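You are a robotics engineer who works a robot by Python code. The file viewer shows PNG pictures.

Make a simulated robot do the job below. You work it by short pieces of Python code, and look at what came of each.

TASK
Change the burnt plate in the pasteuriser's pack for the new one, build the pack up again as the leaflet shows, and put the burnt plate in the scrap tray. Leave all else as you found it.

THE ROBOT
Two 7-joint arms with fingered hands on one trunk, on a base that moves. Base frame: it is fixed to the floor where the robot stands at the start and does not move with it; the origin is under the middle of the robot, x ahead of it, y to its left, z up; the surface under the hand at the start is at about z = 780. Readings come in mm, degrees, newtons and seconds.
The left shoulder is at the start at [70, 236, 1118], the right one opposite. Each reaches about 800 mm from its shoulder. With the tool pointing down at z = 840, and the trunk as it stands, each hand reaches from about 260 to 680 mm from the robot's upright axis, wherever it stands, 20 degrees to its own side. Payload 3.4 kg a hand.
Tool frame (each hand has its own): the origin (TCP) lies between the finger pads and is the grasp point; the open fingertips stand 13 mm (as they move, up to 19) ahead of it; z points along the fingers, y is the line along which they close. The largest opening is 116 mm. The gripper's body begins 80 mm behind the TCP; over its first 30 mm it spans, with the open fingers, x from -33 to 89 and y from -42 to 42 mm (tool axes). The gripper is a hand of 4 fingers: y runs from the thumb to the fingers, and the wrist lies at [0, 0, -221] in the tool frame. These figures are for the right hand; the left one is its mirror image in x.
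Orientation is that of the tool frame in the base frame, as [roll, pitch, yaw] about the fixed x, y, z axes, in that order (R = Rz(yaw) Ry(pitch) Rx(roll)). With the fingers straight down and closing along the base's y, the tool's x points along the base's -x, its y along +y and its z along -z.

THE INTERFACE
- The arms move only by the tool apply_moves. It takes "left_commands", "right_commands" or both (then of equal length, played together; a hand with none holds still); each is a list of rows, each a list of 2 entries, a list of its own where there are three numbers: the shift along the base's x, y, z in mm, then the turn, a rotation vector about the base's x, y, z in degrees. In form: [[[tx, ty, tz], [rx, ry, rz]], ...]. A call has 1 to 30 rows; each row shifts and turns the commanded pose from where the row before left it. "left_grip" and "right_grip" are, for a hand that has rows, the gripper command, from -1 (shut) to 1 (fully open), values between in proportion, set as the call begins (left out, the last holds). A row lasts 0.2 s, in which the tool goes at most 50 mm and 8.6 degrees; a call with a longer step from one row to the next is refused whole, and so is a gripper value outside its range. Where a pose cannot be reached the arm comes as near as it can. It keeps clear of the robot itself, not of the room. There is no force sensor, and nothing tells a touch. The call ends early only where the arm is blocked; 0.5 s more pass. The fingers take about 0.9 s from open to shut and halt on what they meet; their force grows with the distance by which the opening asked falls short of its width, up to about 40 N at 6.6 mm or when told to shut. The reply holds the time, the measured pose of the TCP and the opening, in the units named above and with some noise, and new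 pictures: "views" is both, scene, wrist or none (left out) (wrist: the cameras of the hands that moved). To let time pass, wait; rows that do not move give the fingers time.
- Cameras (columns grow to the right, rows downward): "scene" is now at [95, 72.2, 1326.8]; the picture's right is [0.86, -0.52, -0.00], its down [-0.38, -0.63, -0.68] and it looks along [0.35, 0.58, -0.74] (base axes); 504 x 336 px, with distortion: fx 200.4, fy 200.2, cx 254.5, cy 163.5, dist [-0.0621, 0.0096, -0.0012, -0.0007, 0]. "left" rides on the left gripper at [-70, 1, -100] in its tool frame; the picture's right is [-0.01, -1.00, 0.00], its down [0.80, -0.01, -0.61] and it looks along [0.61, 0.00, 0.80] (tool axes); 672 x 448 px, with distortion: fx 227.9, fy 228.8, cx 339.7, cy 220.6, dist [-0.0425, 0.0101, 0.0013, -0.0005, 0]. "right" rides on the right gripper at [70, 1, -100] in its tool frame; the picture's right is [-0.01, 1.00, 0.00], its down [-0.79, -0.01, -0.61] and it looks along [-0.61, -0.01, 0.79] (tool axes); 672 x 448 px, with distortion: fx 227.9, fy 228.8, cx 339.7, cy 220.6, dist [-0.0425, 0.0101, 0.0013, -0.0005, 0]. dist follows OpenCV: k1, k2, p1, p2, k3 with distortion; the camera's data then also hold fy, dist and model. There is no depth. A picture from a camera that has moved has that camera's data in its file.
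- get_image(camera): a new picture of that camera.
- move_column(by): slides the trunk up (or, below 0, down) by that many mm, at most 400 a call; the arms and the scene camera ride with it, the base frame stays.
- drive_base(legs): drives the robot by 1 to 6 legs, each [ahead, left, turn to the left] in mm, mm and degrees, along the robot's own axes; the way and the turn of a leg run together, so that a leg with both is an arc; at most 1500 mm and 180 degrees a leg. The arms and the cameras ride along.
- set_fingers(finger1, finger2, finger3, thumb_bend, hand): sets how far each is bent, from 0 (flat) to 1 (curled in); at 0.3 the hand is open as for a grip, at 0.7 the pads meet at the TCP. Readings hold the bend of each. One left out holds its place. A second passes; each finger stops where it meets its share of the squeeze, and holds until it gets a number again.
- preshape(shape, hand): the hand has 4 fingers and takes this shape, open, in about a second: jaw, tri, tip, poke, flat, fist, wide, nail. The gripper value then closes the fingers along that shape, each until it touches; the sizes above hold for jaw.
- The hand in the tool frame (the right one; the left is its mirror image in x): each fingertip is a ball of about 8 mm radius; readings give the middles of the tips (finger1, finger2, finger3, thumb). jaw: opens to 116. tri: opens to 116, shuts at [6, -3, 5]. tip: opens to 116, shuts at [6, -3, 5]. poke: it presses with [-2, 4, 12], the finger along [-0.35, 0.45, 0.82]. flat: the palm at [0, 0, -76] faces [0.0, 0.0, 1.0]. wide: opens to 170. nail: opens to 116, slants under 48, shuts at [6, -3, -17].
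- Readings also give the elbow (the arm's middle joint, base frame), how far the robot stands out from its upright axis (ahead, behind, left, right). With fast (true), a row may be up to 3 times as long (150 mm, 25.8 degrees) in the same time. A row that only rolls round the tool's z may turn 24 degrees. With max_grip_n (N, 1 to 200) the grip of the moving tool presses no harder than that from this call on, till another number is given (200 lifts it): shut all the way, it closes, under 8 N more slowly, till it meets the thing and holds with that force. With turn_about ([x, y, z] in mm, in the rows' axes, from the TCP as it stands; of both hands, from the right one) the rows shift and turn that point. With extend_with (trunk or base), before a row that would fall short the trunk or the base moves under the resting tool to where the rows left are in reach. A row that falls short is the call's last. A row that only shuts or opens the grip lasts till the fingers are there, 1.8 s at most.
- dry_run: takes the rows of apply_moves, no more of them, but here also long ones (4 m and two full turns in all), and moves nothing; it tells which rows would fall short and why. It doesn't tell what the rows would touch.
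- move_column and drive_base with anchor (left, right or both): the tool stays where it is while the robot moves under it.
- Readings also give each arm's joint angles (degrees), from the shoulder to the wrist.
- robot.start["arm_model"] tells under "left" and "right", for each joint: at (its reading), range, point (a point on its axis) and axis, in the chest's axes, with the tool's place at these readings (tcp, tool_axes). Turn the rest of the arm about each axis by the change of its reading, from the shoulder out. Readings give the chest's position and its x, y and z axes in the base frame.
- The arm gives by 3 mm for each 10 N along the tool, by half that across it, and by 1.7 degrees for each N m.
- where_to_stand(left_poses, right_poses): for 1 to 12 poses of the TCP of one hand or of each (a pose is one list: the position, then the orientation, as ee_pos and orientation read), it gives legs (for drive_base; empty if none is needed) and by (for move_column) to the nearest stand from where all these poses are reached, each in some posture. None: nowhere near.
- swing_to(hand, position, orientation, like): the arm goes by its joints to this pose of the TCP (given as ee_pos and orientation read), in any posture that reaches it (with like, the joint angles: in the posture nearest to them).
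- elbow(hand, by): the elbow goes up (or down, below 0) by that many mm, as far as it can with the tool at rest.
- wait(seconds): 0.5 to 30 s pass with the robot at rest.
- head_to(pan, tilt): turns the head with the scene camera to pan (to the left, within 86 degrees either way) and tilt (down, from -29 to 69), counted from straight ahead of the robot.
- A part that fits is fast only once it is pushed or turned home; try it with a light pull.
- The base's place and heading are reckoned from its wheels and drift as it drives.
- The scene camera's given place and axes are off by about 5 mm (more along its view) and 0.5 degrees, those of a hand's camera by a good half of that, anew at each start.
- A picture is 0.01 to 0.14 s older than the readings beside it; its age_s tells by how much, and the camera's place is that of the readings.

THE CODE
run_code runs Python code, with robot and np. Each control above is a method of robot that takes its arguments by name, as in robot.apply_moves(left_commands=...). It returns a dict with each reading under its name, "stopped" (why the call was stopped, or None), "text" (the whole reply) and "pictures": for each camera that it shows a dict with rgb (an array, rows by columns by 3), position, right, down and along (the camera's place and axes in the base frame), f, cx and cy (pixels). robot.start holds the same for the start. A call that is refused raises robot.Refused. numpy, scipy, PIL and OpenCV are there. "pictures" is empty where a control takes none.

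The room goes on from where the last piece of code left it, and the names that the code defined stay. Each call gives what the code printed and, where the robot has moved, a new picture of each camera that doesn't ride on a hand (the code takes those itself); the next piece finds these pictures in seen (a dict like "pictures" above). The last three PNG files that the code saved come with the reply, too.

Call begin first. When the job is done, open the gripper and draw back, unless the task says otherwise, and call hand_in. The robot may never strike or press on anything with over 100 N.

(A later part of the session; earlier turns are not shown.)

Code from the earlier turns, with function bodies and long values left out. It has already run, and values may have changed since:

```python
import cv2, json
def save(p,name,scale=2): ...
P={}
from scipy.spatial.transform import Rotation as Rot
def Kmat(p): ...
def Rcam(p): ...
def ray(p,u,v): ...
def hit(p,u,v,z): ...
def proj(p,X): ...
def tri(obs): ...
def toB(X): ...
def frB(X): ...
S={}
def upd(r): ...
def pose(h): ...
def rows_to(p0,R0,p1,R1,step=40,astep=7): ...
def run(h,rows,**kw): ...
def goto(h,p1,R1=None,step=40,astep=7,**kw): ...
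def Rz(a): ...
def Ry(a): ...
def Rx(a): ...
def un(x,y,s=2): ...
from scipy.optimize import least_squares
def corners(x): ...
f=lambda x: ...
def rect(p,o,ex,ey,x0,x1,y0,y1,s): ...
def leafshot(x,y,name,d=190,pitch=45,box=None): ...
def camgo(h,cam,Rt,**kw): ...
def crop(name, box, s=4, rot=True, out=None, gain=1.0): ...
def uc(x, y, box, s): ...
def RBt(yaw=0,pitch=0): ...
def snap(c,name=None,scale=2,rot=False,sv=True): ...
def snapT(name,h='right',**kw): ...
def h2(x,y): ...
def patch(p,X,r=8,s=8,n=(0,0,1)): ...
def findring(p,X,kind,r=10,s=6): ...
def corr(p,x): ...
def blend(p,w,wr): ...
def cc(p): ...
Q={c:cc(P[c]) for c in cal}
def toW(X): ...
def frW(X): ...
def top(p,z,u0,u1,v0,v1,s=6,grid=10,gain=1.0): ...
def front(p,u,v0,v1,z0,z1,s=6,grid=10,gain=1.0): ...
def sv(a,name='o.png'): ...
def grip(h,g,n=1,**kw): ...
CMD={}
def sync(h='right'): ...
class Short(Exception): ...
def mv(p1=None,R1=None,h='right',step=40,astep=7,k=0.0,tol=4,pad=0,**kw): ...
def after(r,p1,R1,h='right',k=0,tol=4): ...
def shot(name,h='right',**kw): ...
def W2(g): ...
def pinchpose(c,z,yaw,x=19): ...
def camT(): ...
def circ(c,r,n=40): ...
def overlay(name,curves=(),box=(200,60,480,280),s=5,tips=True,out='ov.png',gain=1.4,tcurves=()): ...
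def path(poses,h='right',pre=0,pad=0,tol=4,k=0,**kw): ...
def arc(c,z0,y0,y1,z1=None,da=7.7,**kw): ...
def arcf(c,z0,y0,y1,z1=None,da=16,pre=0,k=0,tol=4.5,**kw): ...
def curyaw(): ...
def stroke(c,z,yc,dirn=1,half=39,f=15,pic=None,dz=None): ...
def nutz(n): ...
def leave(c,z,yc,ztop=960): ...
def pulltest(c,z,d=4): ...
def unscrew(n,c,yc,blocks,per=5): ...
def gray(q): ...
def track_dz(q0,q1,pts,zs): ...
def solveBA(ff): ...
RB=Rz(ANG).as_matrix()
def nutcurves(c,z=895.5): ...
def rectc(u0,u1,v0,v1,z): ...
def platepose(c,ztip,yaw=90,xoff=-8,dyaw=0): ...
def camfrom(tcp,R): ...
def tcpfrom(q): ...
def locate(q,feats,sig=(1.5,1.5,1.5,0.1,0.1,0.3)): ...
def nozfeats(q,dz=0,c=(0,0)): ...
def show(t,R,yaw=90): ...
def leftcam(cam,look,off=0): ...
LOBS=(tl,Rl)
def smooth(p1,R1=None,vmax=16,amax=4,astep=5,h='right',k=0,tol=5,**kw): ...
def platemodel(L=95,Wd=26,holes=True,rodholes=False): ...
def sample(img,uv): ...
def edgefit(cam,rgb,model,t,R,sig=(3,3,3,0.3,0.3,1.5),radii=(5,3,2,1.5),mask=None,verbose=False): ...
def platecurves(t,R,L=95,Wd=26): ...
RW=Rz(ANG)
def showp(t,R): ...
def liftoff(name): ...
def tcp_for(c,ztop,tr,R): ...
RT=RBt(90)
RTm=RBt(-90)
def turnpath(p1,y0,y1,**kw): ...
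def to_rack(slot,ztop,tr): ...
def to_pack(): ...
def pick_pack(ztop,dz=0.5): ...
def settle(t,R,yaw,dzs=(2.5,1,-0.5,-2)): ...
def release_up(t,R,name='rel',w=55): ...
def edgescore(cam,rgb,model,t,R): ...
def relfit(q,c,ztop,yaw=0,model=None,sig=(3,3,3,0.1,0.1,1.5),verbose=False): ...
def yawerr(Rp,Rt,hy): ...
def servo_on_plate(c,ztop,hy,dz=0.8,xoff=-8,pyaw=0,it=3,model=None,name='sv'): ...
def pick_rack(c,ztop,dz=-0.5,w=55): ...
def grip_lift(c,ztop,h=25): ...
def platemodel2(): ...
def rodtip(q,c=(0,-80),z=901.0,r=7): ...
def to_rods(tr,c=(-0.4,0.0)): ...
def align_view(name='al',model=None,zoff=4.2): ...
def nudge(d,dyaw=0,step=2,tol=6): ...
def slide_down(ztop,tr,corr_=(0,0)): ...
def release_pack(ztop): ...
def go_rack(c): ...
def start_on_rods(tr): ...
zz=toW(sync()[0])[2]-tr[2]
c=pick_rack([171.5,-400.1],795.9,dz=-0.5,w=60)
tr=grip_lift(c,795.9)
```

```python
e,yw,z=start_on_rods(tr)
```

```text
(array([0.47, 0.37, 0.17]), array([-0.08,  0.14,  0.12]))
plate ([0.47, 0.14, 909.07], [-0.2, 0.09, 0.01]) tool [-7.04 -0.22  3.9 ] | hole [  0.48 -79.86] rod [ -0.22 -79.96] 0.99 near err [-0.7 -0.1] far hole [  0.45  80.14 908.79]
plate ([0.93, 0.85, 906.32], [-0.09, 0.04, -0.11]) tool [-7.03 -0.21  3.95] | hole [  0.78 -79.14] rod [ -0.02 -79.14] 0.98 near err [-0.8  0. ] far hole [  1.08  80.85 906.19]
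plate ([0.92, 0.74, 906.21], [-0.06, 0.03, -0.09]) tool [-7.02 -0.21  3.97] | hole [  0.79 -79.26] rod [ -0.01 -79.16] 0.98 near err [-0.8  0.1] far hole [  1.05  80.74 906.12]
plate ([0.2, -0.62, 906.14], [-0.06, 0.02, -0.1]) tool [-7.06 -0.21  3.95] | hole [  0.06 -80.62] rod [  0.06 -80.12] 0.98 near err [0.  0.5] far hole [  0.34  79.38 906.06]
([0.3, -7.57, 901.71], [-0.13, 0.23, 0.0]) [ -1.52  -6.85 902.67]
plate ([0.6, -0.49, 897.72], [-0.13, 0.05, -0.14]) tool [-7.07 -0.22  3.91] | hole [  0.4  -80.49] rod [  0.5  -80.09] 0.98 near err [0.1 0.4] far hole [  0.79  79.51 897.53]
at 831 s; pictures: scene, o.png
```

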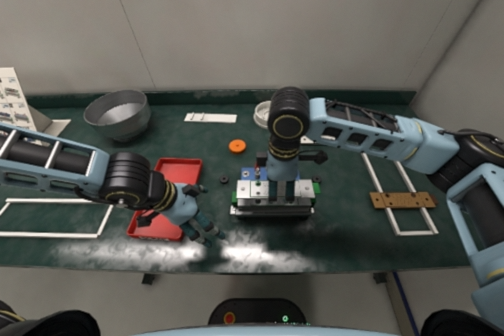

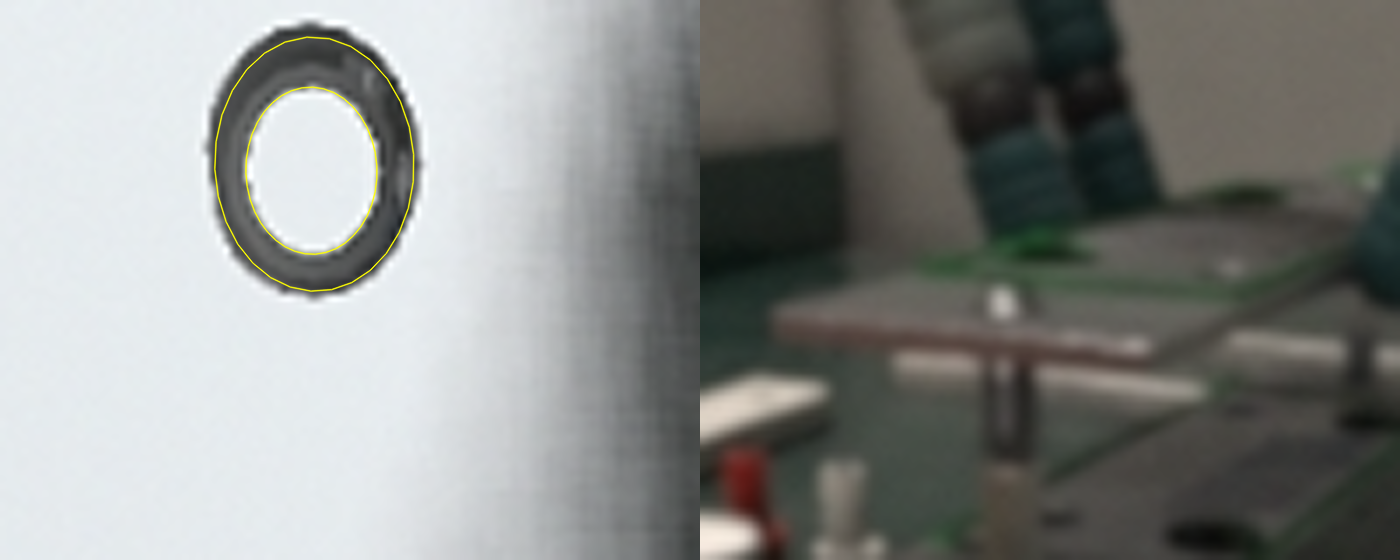

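```python
tz=slide_down(863.3,tr,(0.1,0.2))
zz=toW(sync()[0])[2]-tr[2]; print(zz); assert abs(zz-863.3)<1.7
release_pack(863.3)
shot('pk2')
mv([124,-8,940],RT,k=0.4,right_grip=W2(72)); mv([124,-8,860],RT,k=0.5); q=shot('cq0',sv=False)
ft=nozfeats(q,dz=792.5-876.5,c=(123,0)); print(len(ft))
sv(top(q,794,90,160,-105,105,7,gain=1.0),'t1.png')
```

```text
872.1 ([-0.42, -6.52, 872.46], [-0.1, 0.24, 0.04])
2 ([0.65, -7.06, 870.26], [-0.1, 0.21, -0.02])
0.5 ([-1.04, -6.37, 868.36], [-0.06, 0.26, 0.02])
-1 ([-1.37, -6.38, 867.23], [-0.09, 0.25, 0.07])
-2.5 ([-1.42, -6.55, 867.04], [-0.08, 0.24, 0.07])
([-1.31, 0.63, 863.3], [0.29, -0.1, -0.05]) [-7.18 -0.12  3.8 ]
863.2057993078998
([-0.73, -6.38, 866.48], [-0.02, 0.19, 0.01])
placed ([-0.63, 0.24, 862.78], [0.4, -0.13, -0.11])
4
at 843 s; pictures: scene, t2.png, pk2.png, t1.png
```

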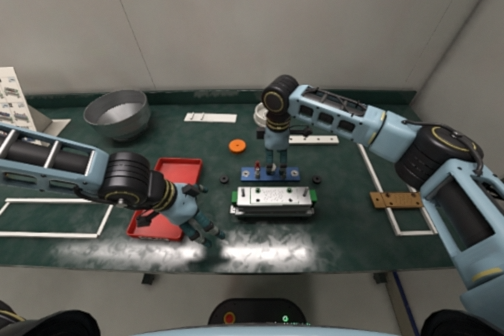

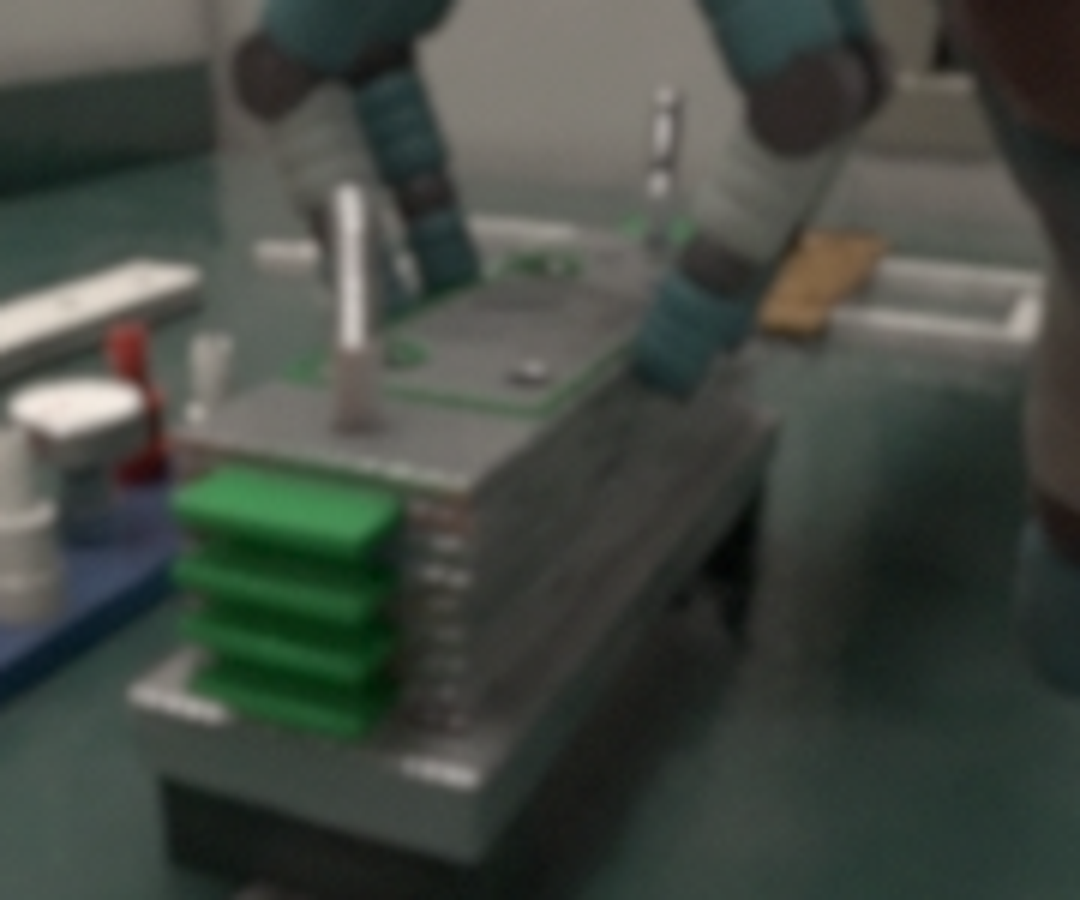

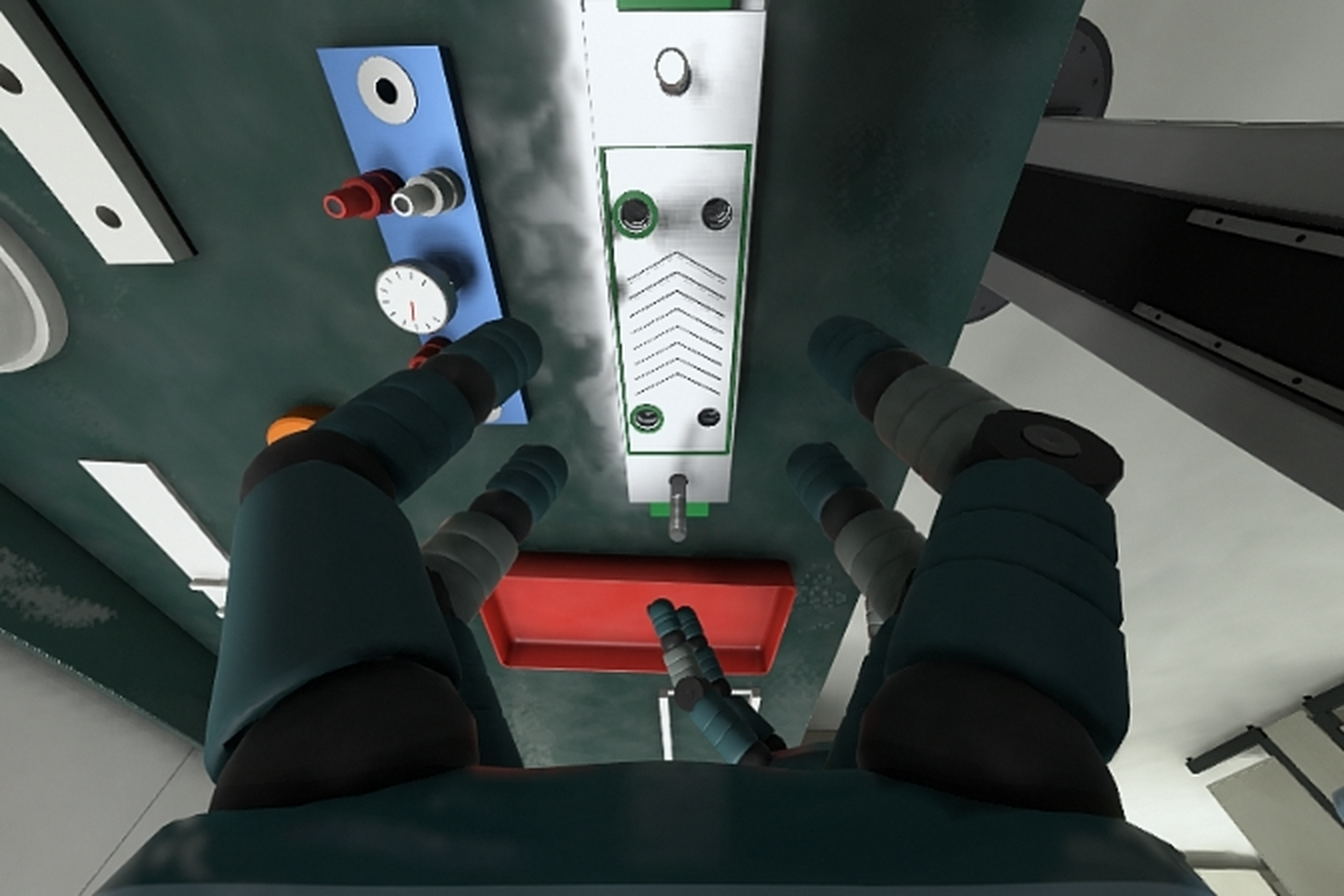

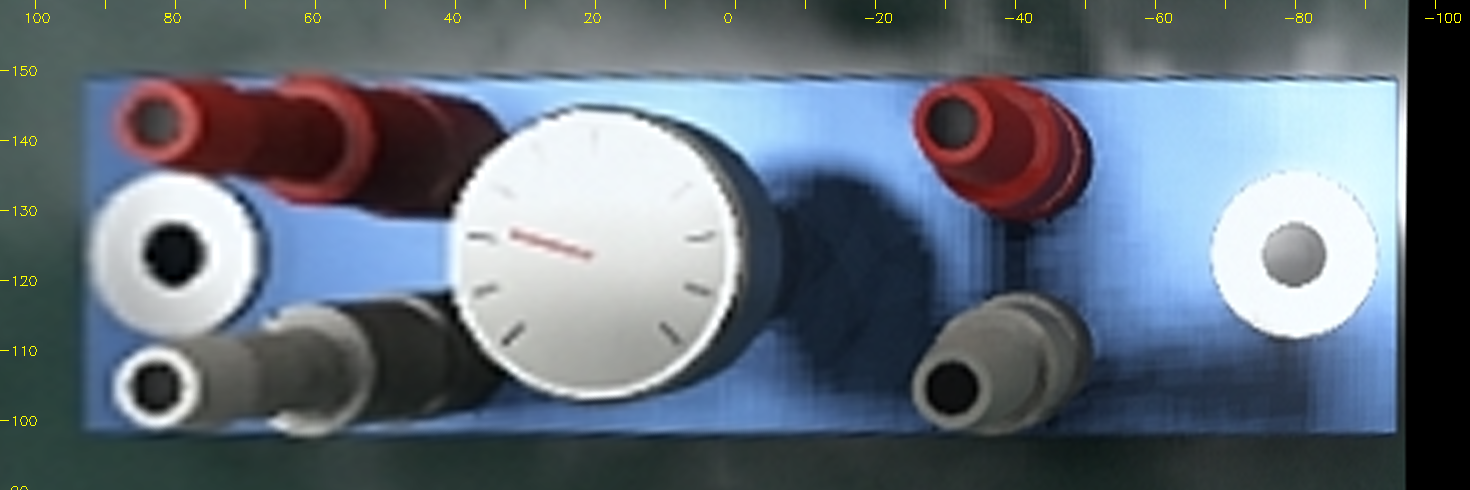

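```python
NZ=np.array([[-14,-42,43.8],[14,-42,43.8],[-14,42,43.8],[14,42,43.8]]);NZk='wrwr'
def coverfit(q,c,ztop):
    uv=[];Xm=[]
    for m,k in zip(NZ,NZk):
        u_,sc=findring(q,frW([c[0]+m[0],c[1]+m[1],ztop+m[2]]),k,r=9)
        if sc>0.72: uv.append(u_);Xm.append(m)
    assert len(uv)>=3,len(uv)
    t0=frW([c[0],c[1],ztop]); Xm=np.array(Xm); uv=np.array(uv)
    f=lambda x: np.r_[((proj(q,t0+x[:3]+(Rot.from_rotvec(x[3:],degrees=True)*RW).apply(Xm))-uv)/0.25).ravel(),x/np.array([4,4,4,.15,.15,2])]
    s=least_squares(f,np.zeros(6)); t=t0+s.x[:3];R=Rot.from_rotvec(s.x[3:],degrees=True)*RW
    tt_,Rt=tcpfrom(q); return t,R,Rt.inv().apply(t-tt_),np.abs(s.fun[:-6]).max()*0.25
cC=[123.6,0]
mv([123.6,-8,812],RT,step=15,k=0.6)
for i,dz in enumerate((6,2.2,2.2)):
    q=shot('sv',sv=False); t,R,tr,res=coverfit(q,cC,792.5); Rt=tcpfrom(q)[1]; err=Rt.apply(tr-[-8,0,dz]); ey=yawerr(R,Rt,90)
    print(showp(t,R),tr,res,RB.T@err,ey)
    assert np.abs(err[:2]).max()<4
    if i==2 and (np.abs(RB.T@err)<[0.7,1,0.8]).all(): break
    p0,R0=CMD['right']; mv(toW(p0+(1 if i<2 else 0.7)*err),Rz(ey*0.8)*R0,step=5)
q=shot('sv',sv=False); t,R,tr,res=coverfit(q,cC,792.5); print(showp(t,R),tr,show(*sync()))
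grip('right',-1,max_grip_n=25); print(S['right_grip_width'],S['right_fingertips'])
p0=toW(CMD['right'][0]); mv(p0+[0,0,8],step=1.5,tol=7); mv(p0+[0,0,20],step=4,k=0.4)
q=shot('cq1'); t,R,trC,res=coverfit(q,cC,812); print(showp(t,R),trC,res)
```

```text
([123.67, -0.08, 792.67], [0.06, -0.07, -0.02]) [-6.74  0.92 19.51] 0.2541335050602811 [ -0.84  -1.28 -13.51] -0.050064426134261555
([123.42, 0.23, 791.03], [0.12, 0.05, -0.07]) [-9.03 -0.09  6.41] 0.22494934889979845 [ 0.1   1.03 -4.21] -0.018023545377320354
([122.6, -0.27, 792.01], [0.08, -0.06, -0.15]) [-7.95 -0.17  1.99] 0.11539525959454977 [ 0.17 -0.05  0.21] -0.11675661577412427
([122.6, -0.27, 792.01], [0.08, -0.06, -0.15]) [-7.95 -0.17  1.99] ([122.48, -8.26, 794.0], [-0.07, 0.28, -0.08])
46.1 [[18.5, 31.1, 4.1], [-19.1, 30.7, 5.6], [-18.7, -29.2, 3.6], [18.9, -29.9, 4.1]]
([123.19, -0.53, 812.06], [-0.39, -0.09, -0.26]) [-7.89  0.6   1.66] 0.28680733625753874
at 851 s; pictures: scene, cq1.png
```

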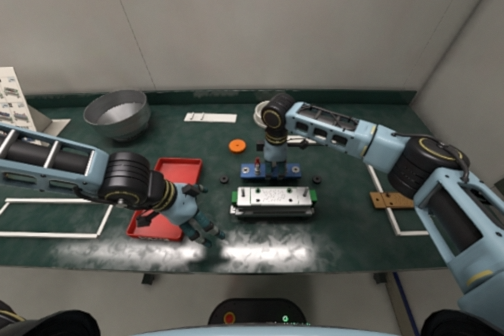

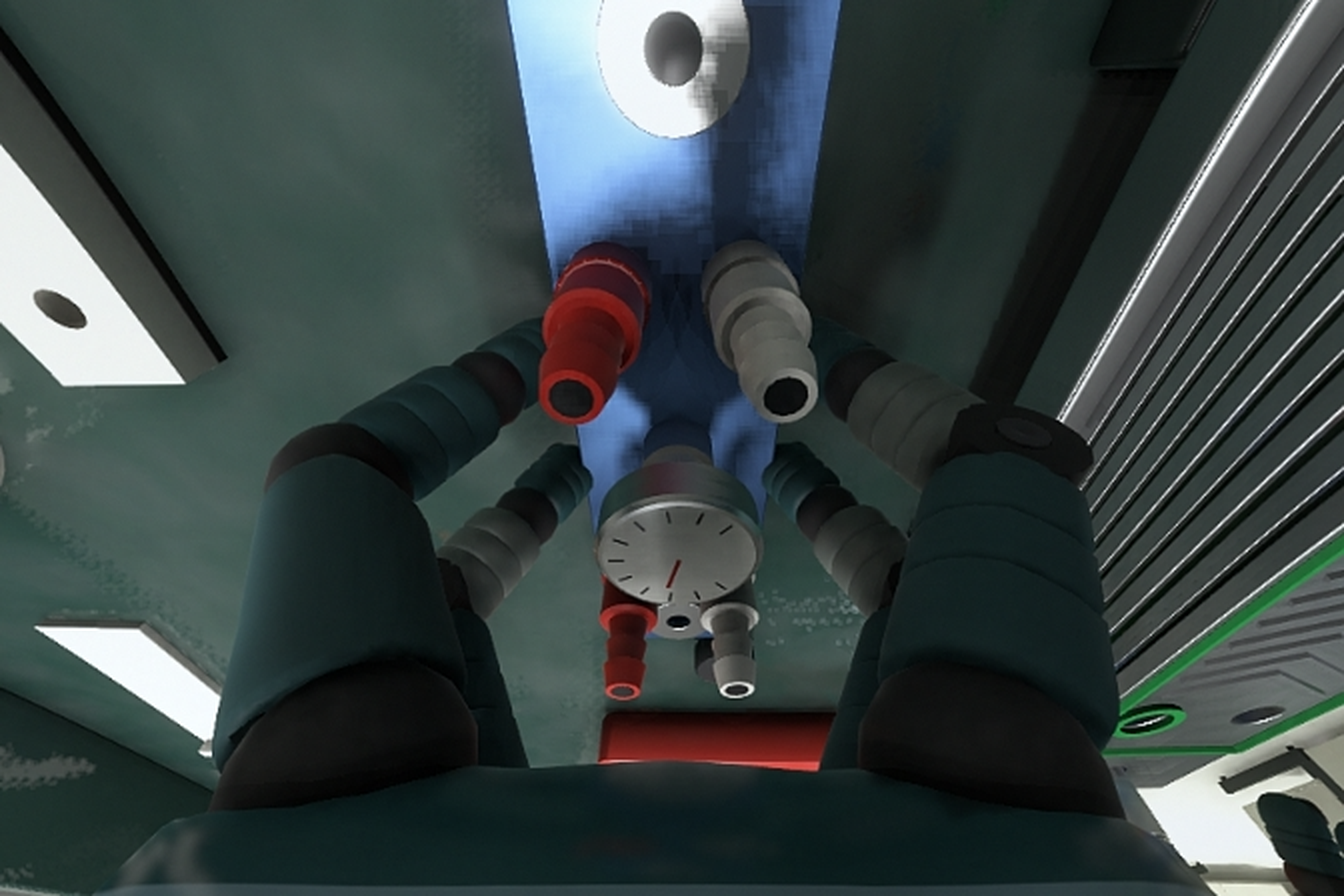

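```python
p0=toW(CMD['right'][0]); smooth([p0[0],p0[1],935],RT,k=0.3)
t=tcp_for([-0.4,0],933,trC,RT); smooth(t,RT,k=0.6); mv(t-[0,0,14],step=4,k=0.5)
def washerfit(q,c,z):
    a=np.radians(np.arange(0,360,10.)); n=np.stack([np.cos(a),np.sin(a),0*a],1)
    model=(np.vstack([4.6*n,12*n]),np.vstack([n,n]),np.r_[np.zeros(36),np.ones(36)].astype(int))
    t,R=edgefit(q,q['rgb'],model,frW([c[0],c[1],z]),RW,sig=(2,2,0.3,0.05,0.05,0.05),radii=(4,2.5,1.5))
    return toW(t)
def align_cover(name='al'):
    q=shot(name,sv=False); tc=toW(tcpfrom(q)[0]); t,R,tr,res=coverfit(q,[tc[0]-0.6,tc[1]+7.9],tc[2]-1.7)
    hole=toW(t+R.apply([0,-80,1.6])); w=washerfit(q,hole,hole[2]); rod,sc=rodtip(q,c=hole[:2])
    print('cover',showp(t,R),'tool',tr,'| hole',hole,'washer',w,'rod',rod,round(float(sc),2),'near err',rod-w[:2])
    a=overlay(name,[circ(w,4.6),circ(w,12),circ([*rod,901],3)],box=(290,0,390,80),s=7,gain=1.0,out=None,tips=False)
    shot('l2',h='left',sv=False); b=P['l2']['rgb'][::-1,::-1][90:170,275:375]; b=cv2.resize(b,None,fx=7,fy=7,interpolation=cv2.INTER_CUBIC)
    sv(np.hstack([a,b]))
    return rod-w[:2],showp(t,R)[1][2],toW(t)[2]
e,yw,z=align_cover()
for n in('cvu30','cvu41'):
    q=Q[n]; tc=toW(tcpfrom(q)[0]); t,R,tr_,res=coverfit(q,[tc[0]-1.5,tc[1]+7.9],tc[2]+0.5); print(n,showp(t,R),tr_)
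```

```text
cover ([-0.89, -1.0, 918.49], [-0.22, -0.09, -0.26]) tool [-7.77  0.58  1.72] | hole [ -1.26 -80.99 920.39] washer [ -0.76 -81.18 919.41] rod [ -1.26 -80.99] 0.81 near err [-0.51  0.19]
cvu30 ([-1.18, -0.55, 906.45], [-0.28, -0.1, -0.14]) [-7.6   1.74 -0.39]
cvu41 ([-1.12, -0.87, 918.64], [-0.23, -0.05, -0.21]) [-7.88  1.81 -0.18]
at 858 s; pictures: scene, o.png
```

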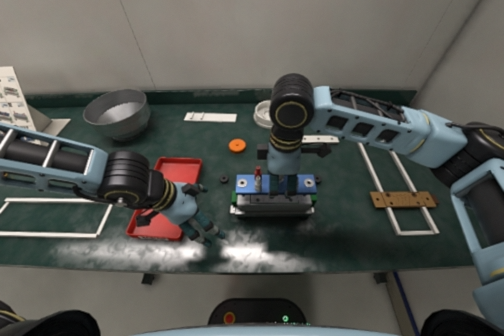

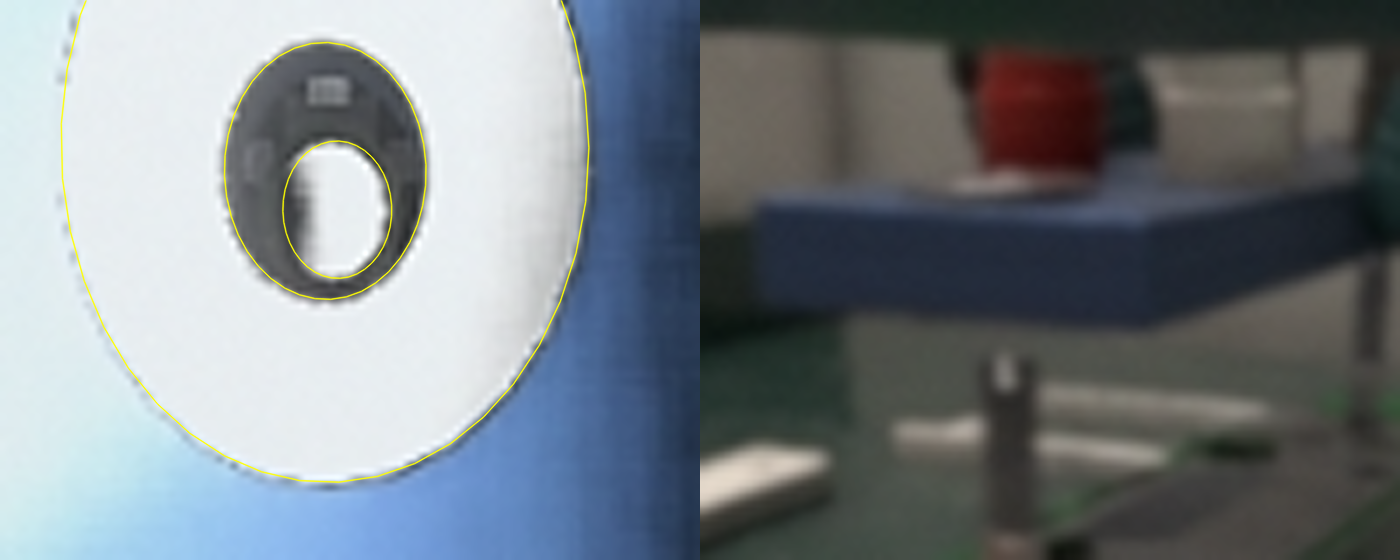

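```python
nudge([-0.2,0.1,-4],0.08,step=1.5); align_cover()
nudge([0,0,-9],step=1.2); print(show(*sync()),toW(CMD['right'][0])); e,yw,z=align_cover()
```

```text
cover ([-0.39, 1.19, 913.33], [-0.15, -0.12, -0.37]) tool [-7.64  0.5   1.66] | hole [ -0.91 -78.81 915.14] washer [ -0.48 -78.87 913.91] rod [ -1.01 -79.41] 0.98 near err [-0.52 -0.54]
([1.09, -8.22, 907.35], [0.24, 0.24, -0.06]) [ -0.28  -8.24 907.42]
cover ([0.55, -0.34, 905.71], [-0.18, -0.06, -0.33]) tool [-7.72  0.57  1.7 ] | hole [  0.09 -80.34 907.56] washer [  0.6  -80.47 906.61] rod [  0.29 -80.64] 0.98 near err [-0.31 -0.17]
at 861 s; pictures: scene, o.png
```

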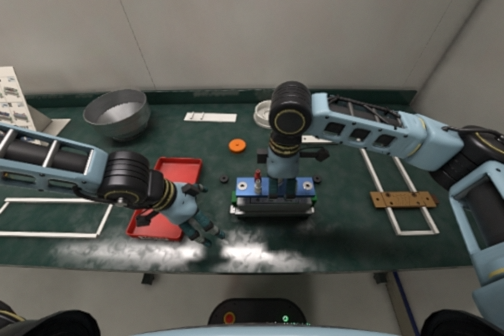

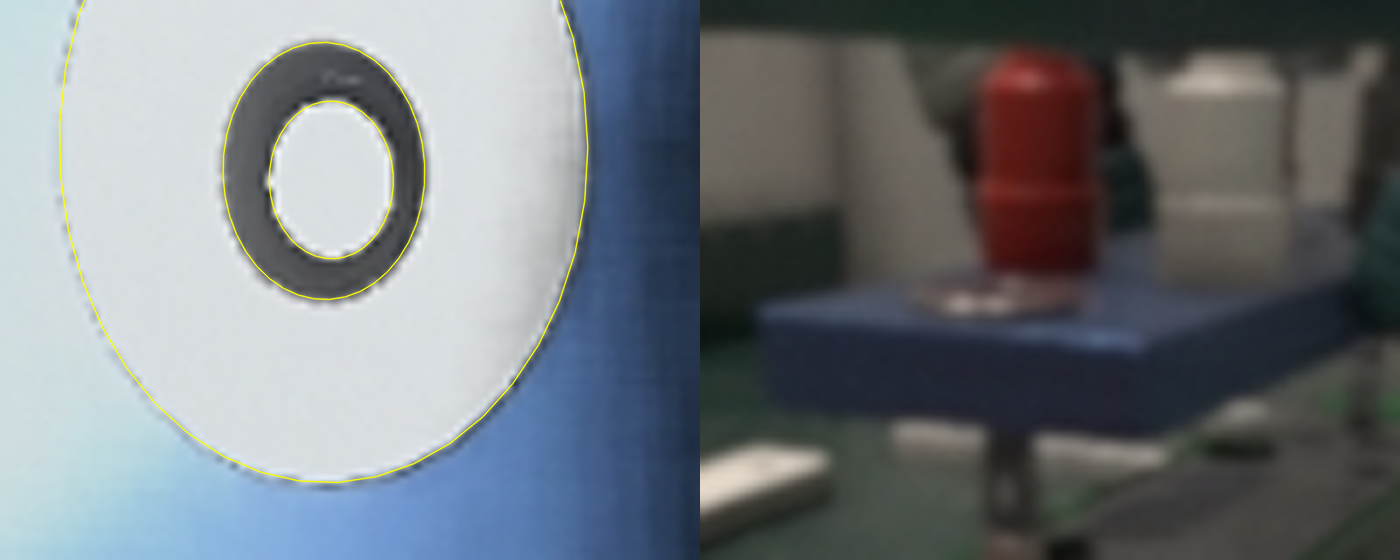

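```python
nudge([-0.2,-0.1,-5],0.1,step=1); shot('m1',sv=False)
nudge([0,0,-6],step=1); print(show(*sync()),toW(CMD['right'][0])); q=shot('m2',sv=False)
shot('l2',h='left',sv=False); crop('l2',(520,180,880,480),s=3,gain=1.3,out='t2.png')
sv(np.hstack([overlay(n,box=(240,0,440,360),s=3,out=None,tips=False,gain=1.1) for n in('m1','m2')]))
```

```text
([0.05, -7.03, 897.21], [0.29, 0.28, -0.11]) [ -0.48  -8.34 896.42]
at 864 s; pictures: scene, t2.png, o.png
```

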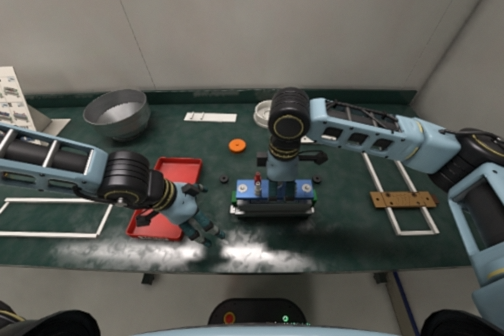

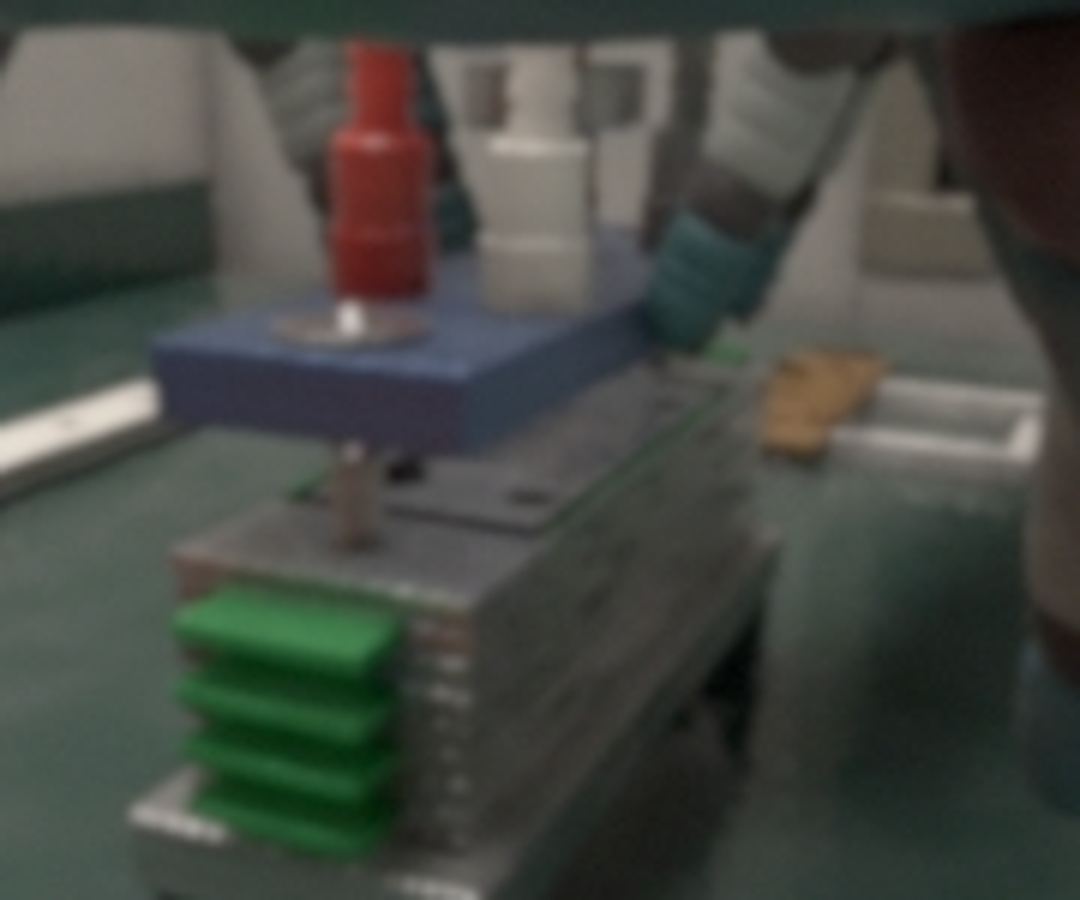

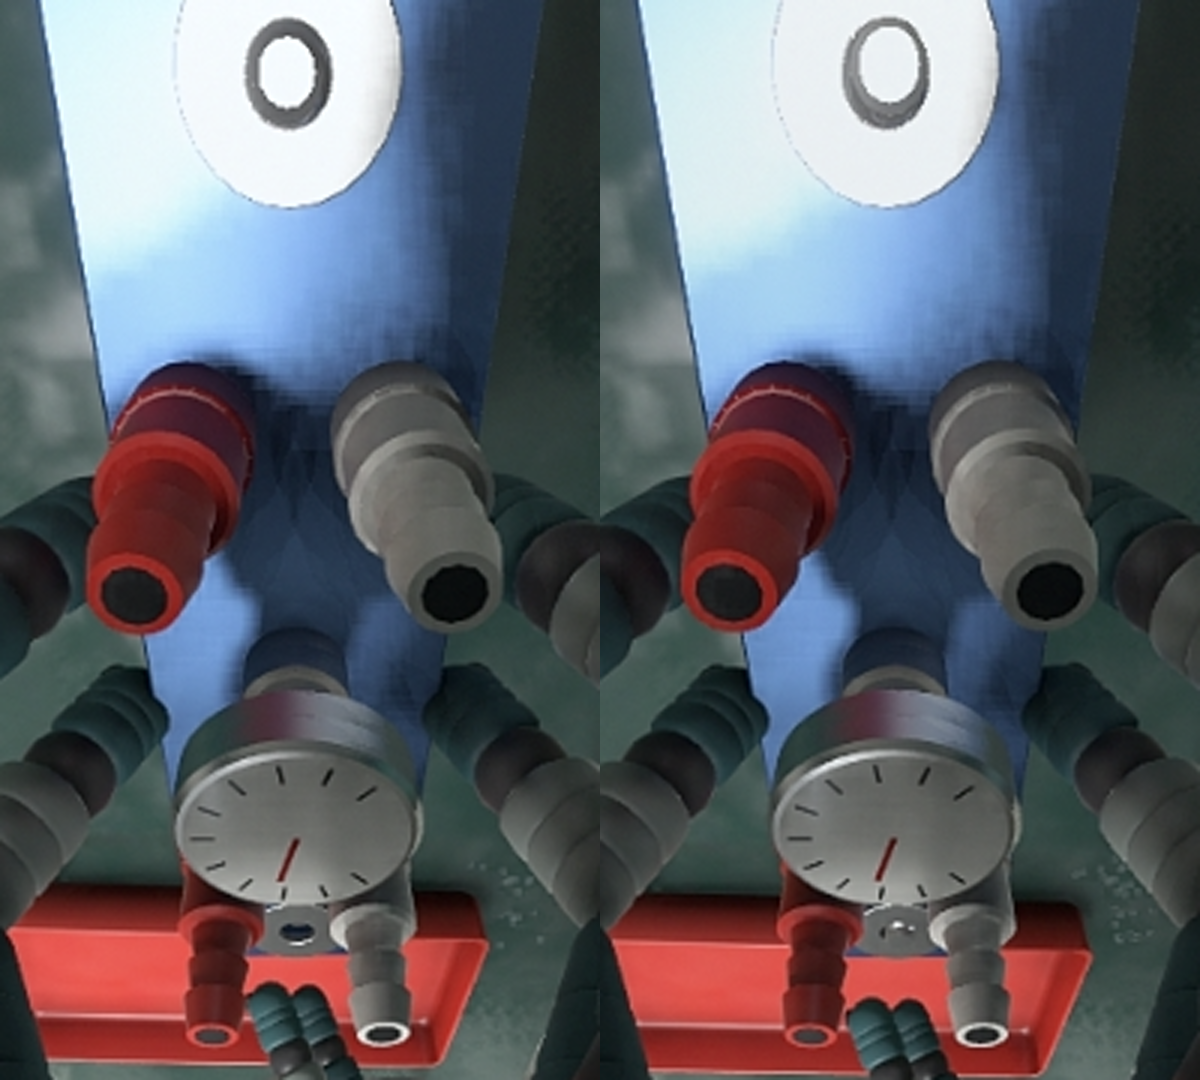

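```python
p0=toW(CMD['right'][0])
for z in(884,880,878.5,877,875.5,874.5):
    mv([p0[0]+0.1,p0[1]-0.3,z],step=2,tol=6); print(z,show(*sync()))
mv([p0[0]+0.1,p0[1]-0.3,877],step=3,tol=6)
grip('right',W2(72)); q=shot('m3',sv=False); print(showp(*coverfit(q,[-0.4,0],876.5)[:2]))
mv([0,-8,900],RT,step=8,k=0.7,tol=6); mv([0,-8,980],RT,k=0.4)
q=shot('m4'); print(showp(*coverfit(q,[-0.4,0],876.5)[:2]))
shot('l2',h='left',sv=False); crop('l2',(520,180,880,520),s=3,gain=1.3,out='t2.png')
```

```text
884 ([0.13, -7.46, 885.27], [0.29, 0.23, -0.1])
880 ([0.06, -7.61, 879.75], [0.33, 0.33, -0.03])
878.5 ([0.38, -7.8, 878.71], [0.26, 0.26, -0.03])
877 ([0.46, -7.62, 878.52], [0.25, 0.23, -0.04])
875.5 ([0.38, -7.57, 878.4], [0.26, 0.22, -0.05])
874.5 ([-0.13, -7.8, 877.95], [0.27, 0.19, -0.01])
([-0.34, 0.17, 877.36], [-0.02, 0.01, -0.23])
([-0.24, 1.13, 877.52], [0.0, -0.01, -0.09])
at 873 s; pictures: scene, m4.png, t2.png
```

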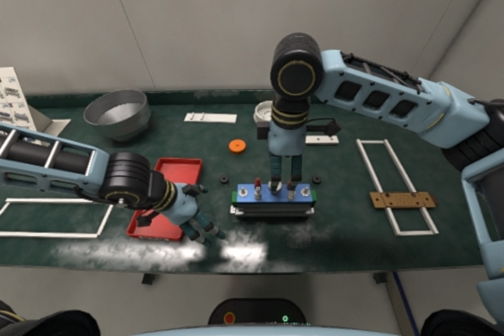

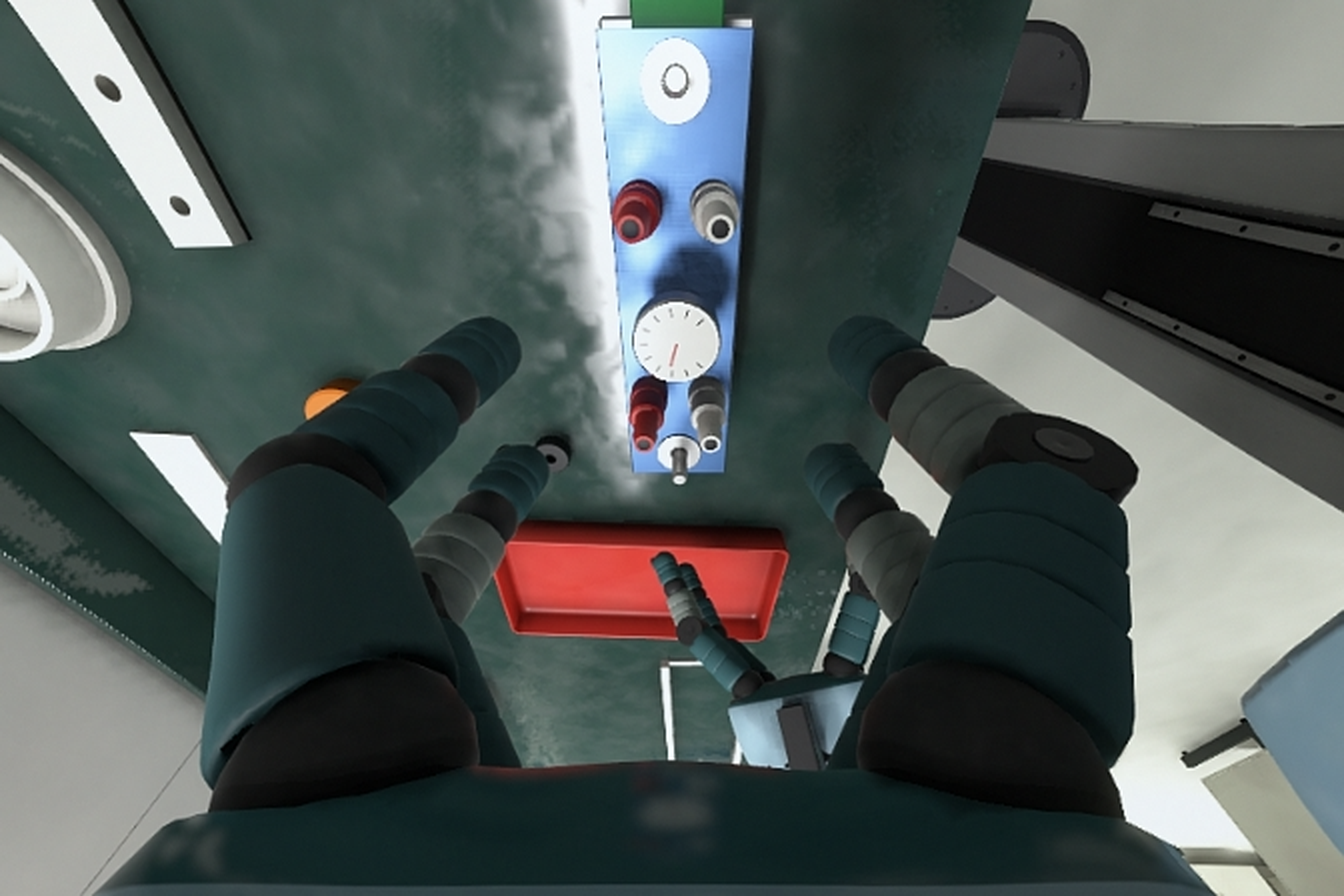

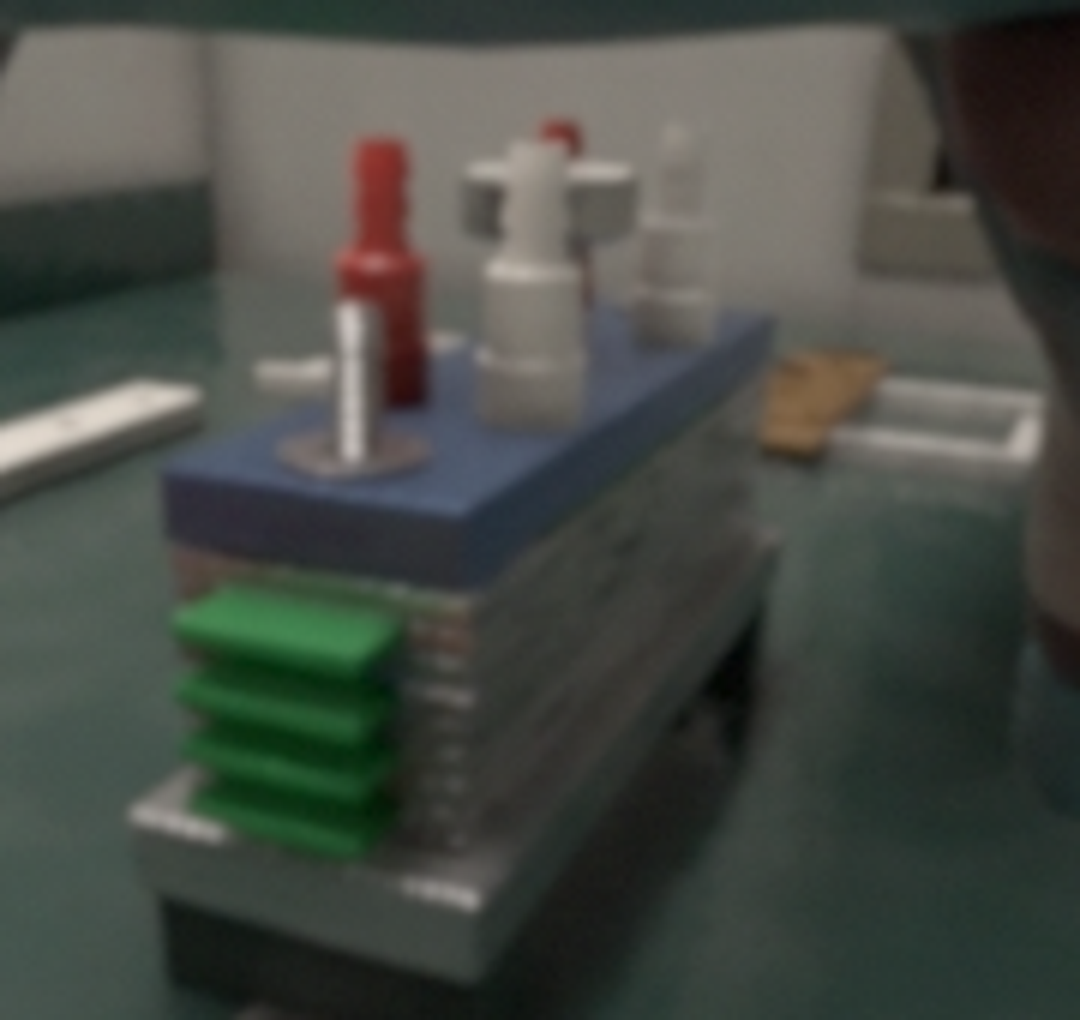

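```python
RODS={}
mv([0,-8,945],RT,k=0.4); q=shot('m5',sv=False); t,R,_,_=coverfit(q,[-0.4,0],876.5); rod,sc=rodtip(q,c=(-0.4,-80)); RODS['R']=rod-toW(t+R.apply([0,-80,0]))[:2]; print(showp(t,R),rod,sc,RODS)
tl,Rl=LOBS; CMD['left']=pose('left'); mv(tl+[-10,70,15],Rl,h='left',step=20,tol=8)
mv([0,0,975],RBt(0),astep=8.5,k=0.3); mv([0,8,975],RTm,astep=8.5,k=0.3); mv([0,8,945],RTm,k=0.4)
q=shot('m6',sv=False); t,R,_,_=coverfit(q,[-0.4,0],876.5); rod,sc=rodtip(q,c=(-0.4,80)); RODS['L']=rod-toW(t+R.apply([0,80,0]))[:2]; print(showp(t,R),rod,sc,RODS)
def nutfit(q,c,z,sig=(3,3,2,0.1,0.1,0.05)):
    a=np.radians(np.arange(0,360,10.)); n=np.stack([np.cos(a),np.sin(a),0*a],1)
    model=(np.vstack([4.75*n,13.6*n]),np.vstack([n,n]),np.r_[np.zeros(36),np.ones(36)].astype(int))
    best=None
    for d in[(0,0),(1.2,0),(-1.2,0),(0,1.2),(0,-1.2)]:
        t,R=edgefit(q,q['rgb'],model,frW([c[0]+d[0],c[1]+d[1],z]),RW,sig=sig,radii=(4,2.5,1.5)); sc=edgescore(q,q['rgb'],model,t,R)
        if best is None or sc>best[0]: best=(sc,t)
    t=best[1]; tt_,Rt=tcpfrom(q); return toW(t),Rt.inv().apply(t-tt_)
mv([50,-100,975],RTm,k=0.3,right_grip=W2(44))
t,R=pinchpose([98.5,-150.5],900,-90); mv(t,R,k=0.4)
t,R=pinchpose([98.5,-150.5],815,-90); mv(t,R,k=0.5,step=25)
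q=shot('sv',sv=False); c,trn=nutfit(q,[98.5,-150.5],797.5,sig=(3,3,0.5,.1,.1,.05)); print(c,trn)
overlay('sv',[circ(c,13.6),circ(c,4.75)],box=(280,90,400,210),s=6,gain=1.8)
```

```text
([-0.15, 1.13, 877.29], [0.01, -0.03, -0.19]) [ -0.8 -79.3] 0.9609588 {'R': array([-0.38, -0.43])}
time: 875.1
left_ee_pos: [268.5, 574.5, 874.6]
left_orientation: [179.9, -23.3, -44.1]
left_grip_width: 115.8
left_shape: jaw
left_bend: [0.3, 0.3, 0.3, 0.3]
left_fingertips: [[-18.9, 66.0, 5.0], [19.5, 66.4, 4.4], [19.1, -65.1, 5.3], [-18.9, -65.7, 4.7]]
left_joint angles: [-27.8, 123.5, 14.5, 144.2, -85.5, 33.3, 90.5]
left_elbow: [3.0, 790.1, 1243.5]
left hand out of reach, approached as far as the arm can: row 3 (row 3: joint 4 at its end (1 is at the shoulder); short by 18.0 mm and 0.0 degrees)
right_ee_pos: [402.3, 397.3, 944.5]
right_orientation: [-179.8, 0.3, -69.1]
right_grip_width: 71
Traceback (most recent call last):
  File "code88", line 4, in <module>
    tl,Rl=LOBS; CMD['left']=pose('left'); mv(tl+[-10,70,15],Rl,h='left',step=20,tol=8)
                                          ~~^^^^^^^^^^^^^^^^^^^^^^^^^^^^^^^^^^^^^^^^^^
  File "code27", line 16, in mv
    return after(r,p1,R1,h,k,tol)
  File "code27", line 23, in after
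    raise Short(f'err {RB.T@e} {ea}')
Short: err [  6.26 -33.77  -6.42] [ 0.    0.14 -0.04]
at 875 s; pictures: scene
```

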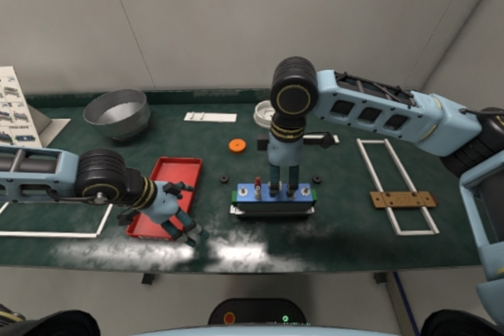

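```python
CMD['left']=pose('left'); pl=toW(CMD['left'][0]); print(pl)
print(mv(pl+[45,40,8],None,h='left',step=20,tol=8))
CMD['right']=sync()
mv([0,0,975],RBt(0),astep=8.5,k=0.3); mv([0,8,975],RTm,astep=8.5,k=0.3); mv([0,8,945],RTm,k=0.4)
q=shot('m6',sv=False); t,R,_,_=coverfit(q,[-0.4,0],876.5); rod,sc=rodtip(q,c=(-0.4,80)); RODS['L']=rod-toW(t+R.apply([0,80,0]))[:2]; print(showp(t,R),rod,sc,RODS)
def nutfit(q,c,z,sig=(3,3,2,0.1,0.1,0.05)):
    a=np.radians(np.arange(0,360,10.)); n=np.stack([np.cos(a),np.sin(a),0*a],1)
    model=(np.vstack([4.75*n,13.6*n]),np.vstack([n,n]),np.r_[np.zeros(36),np.ones(36)].astype(int))
    best=None
    for d in[(0,0),(1.2,0),(-1.2,0),(0,1.2),(0,-1.2)]:
        t,R=edgefit(q,q['rgb'],model,frW([c[0]+d[0],c[1]+d[1],z]),RW,sig=sig,radii=(4,2.5,1.5)); sc=edgescore(q,q['rgb'],model,t,R)
        if best is None or sc>best[0]: best=(sc,t)
    t=best[1]; tt_,Rt=tcpfrom(q); return toW(t),Rt.inv().apply(t-tt_)
mv([50,-100,975],RTm,k=0.3,right_grip=W2(44))
t,R=pinchpose([98.5,-150.5],900,-90); mv(t,R,k=0.4)
t,R=pinchpose([98.5,-150.5],815,-90); mv(t,R,k=0.5,step=25)
q=shot('sv',sv=False); c,trn=nutfit(q,[98.5,-150.5],797.5,sig=(3,3,0.2,.1,.1,.05)); print(c,trn)
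overlay('sv',[circ(c,13.6),circ(c,4.75)],box=(280,90,400,210),s=6,gain=1.8)
```

```text
[-58.99 207.39 874.6 ]
(array([-0.46, -1.16, -1.9 ]), array([0., 0., 0.]))
([0.1, -0.83, 876.5], [0.0, 0.02, -0.2]) [-0.4 78.6] 0.9573542 {'R': array([-0.38, -0.43]), 'L': array([-0.78, -0.57])}
time: 886.2
left_ee_pos: [296.4, 626.2, 880.8]
left_orientation: [179.9, -23.3, -44.1]
left_grip_width: 115.8
left_shape: jaw
left_bend: [0.3, 0.3, 0.3, 0.3]
left_fingertips: [[-18.9, 66.0, 5.0], [19.5, 66.4, 4.4], [19.1, -65.1, 5.3], [-18.9, -65.7, 4.7]]
left_joint angles: [-26.8, 116.6, 14.2, 134.0, -74.4, 40.8, 71.7]
left_elbow: [-17.1, 800.1, 1220.7]
right_ee_pos: [549.2, 277.3, 908.1]
right_orientation: [-180.0, -0.1, 111.0]
right_grip_width: 43.7
right_shape: jaw
right_bend: [0.55, 0.55, 0.55, 0.55]
right_fingertips: [[19.3, 30.4, 4.2], [-19.5, 29.6, 4.4], [-18.2, -29.8, 4.0], [18.9, -30
Traceback (most recent call last):
  File "code89", line 16, in <module>
    t,R=pinchpose([98.5,-150.5],900,-90); mv(t,R,k=0.4)
                                          ~~^^^^^^^^^^^
  File "code27", line 16, in mv
    return after(r,p1,R1,h,k,tol)
  File "code27", line 23, in after
    raise Short(f'err {RB.T@e} {ea}')
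Short: err [-1.64 -1.04  3.5 ] [0.09 0.04 0.05]
at 886 s; pictures: scene
```

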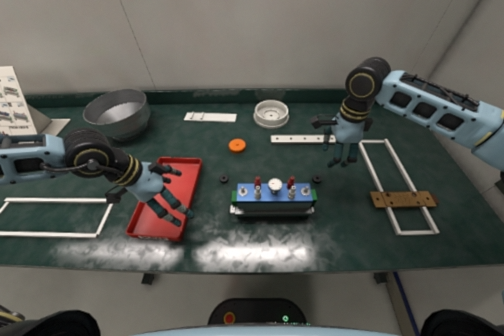

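```python
upd(robot.wait(seconds=0.5)); print(show(*sync(),yaw=-90),toW(CMD['right'][0])); CMD['right']=sync()
t,R=pinchpose([98.5,-150.5],815,-90); print(mv(t,R,k=0.5,step=25,tol=5))
q=shot('sv',sv=False); c,trn=nutfit(q,[98.5,-150.5],797.5,sig=(3,3,0.2,.1,.1,.05)); print(c,trn)
overlay('sv',[circ(c,13.6),circ(c,4.75)],box=(280,90,400,210),s=6,gain=1.8)
```

```text
([97.4, -171.5, 908.27], [-0.03, -0.11, 0.05]) [  98.5 -169.5  904.6]
(array([ 1.15,  3.05, -2.13]), array([-0.1 , -0.  ,  0.05]))
[  98.1  -149.8   797.48] [16.73 -1.41 19.99]
at 888 s; pictures: scene, ov.png
```

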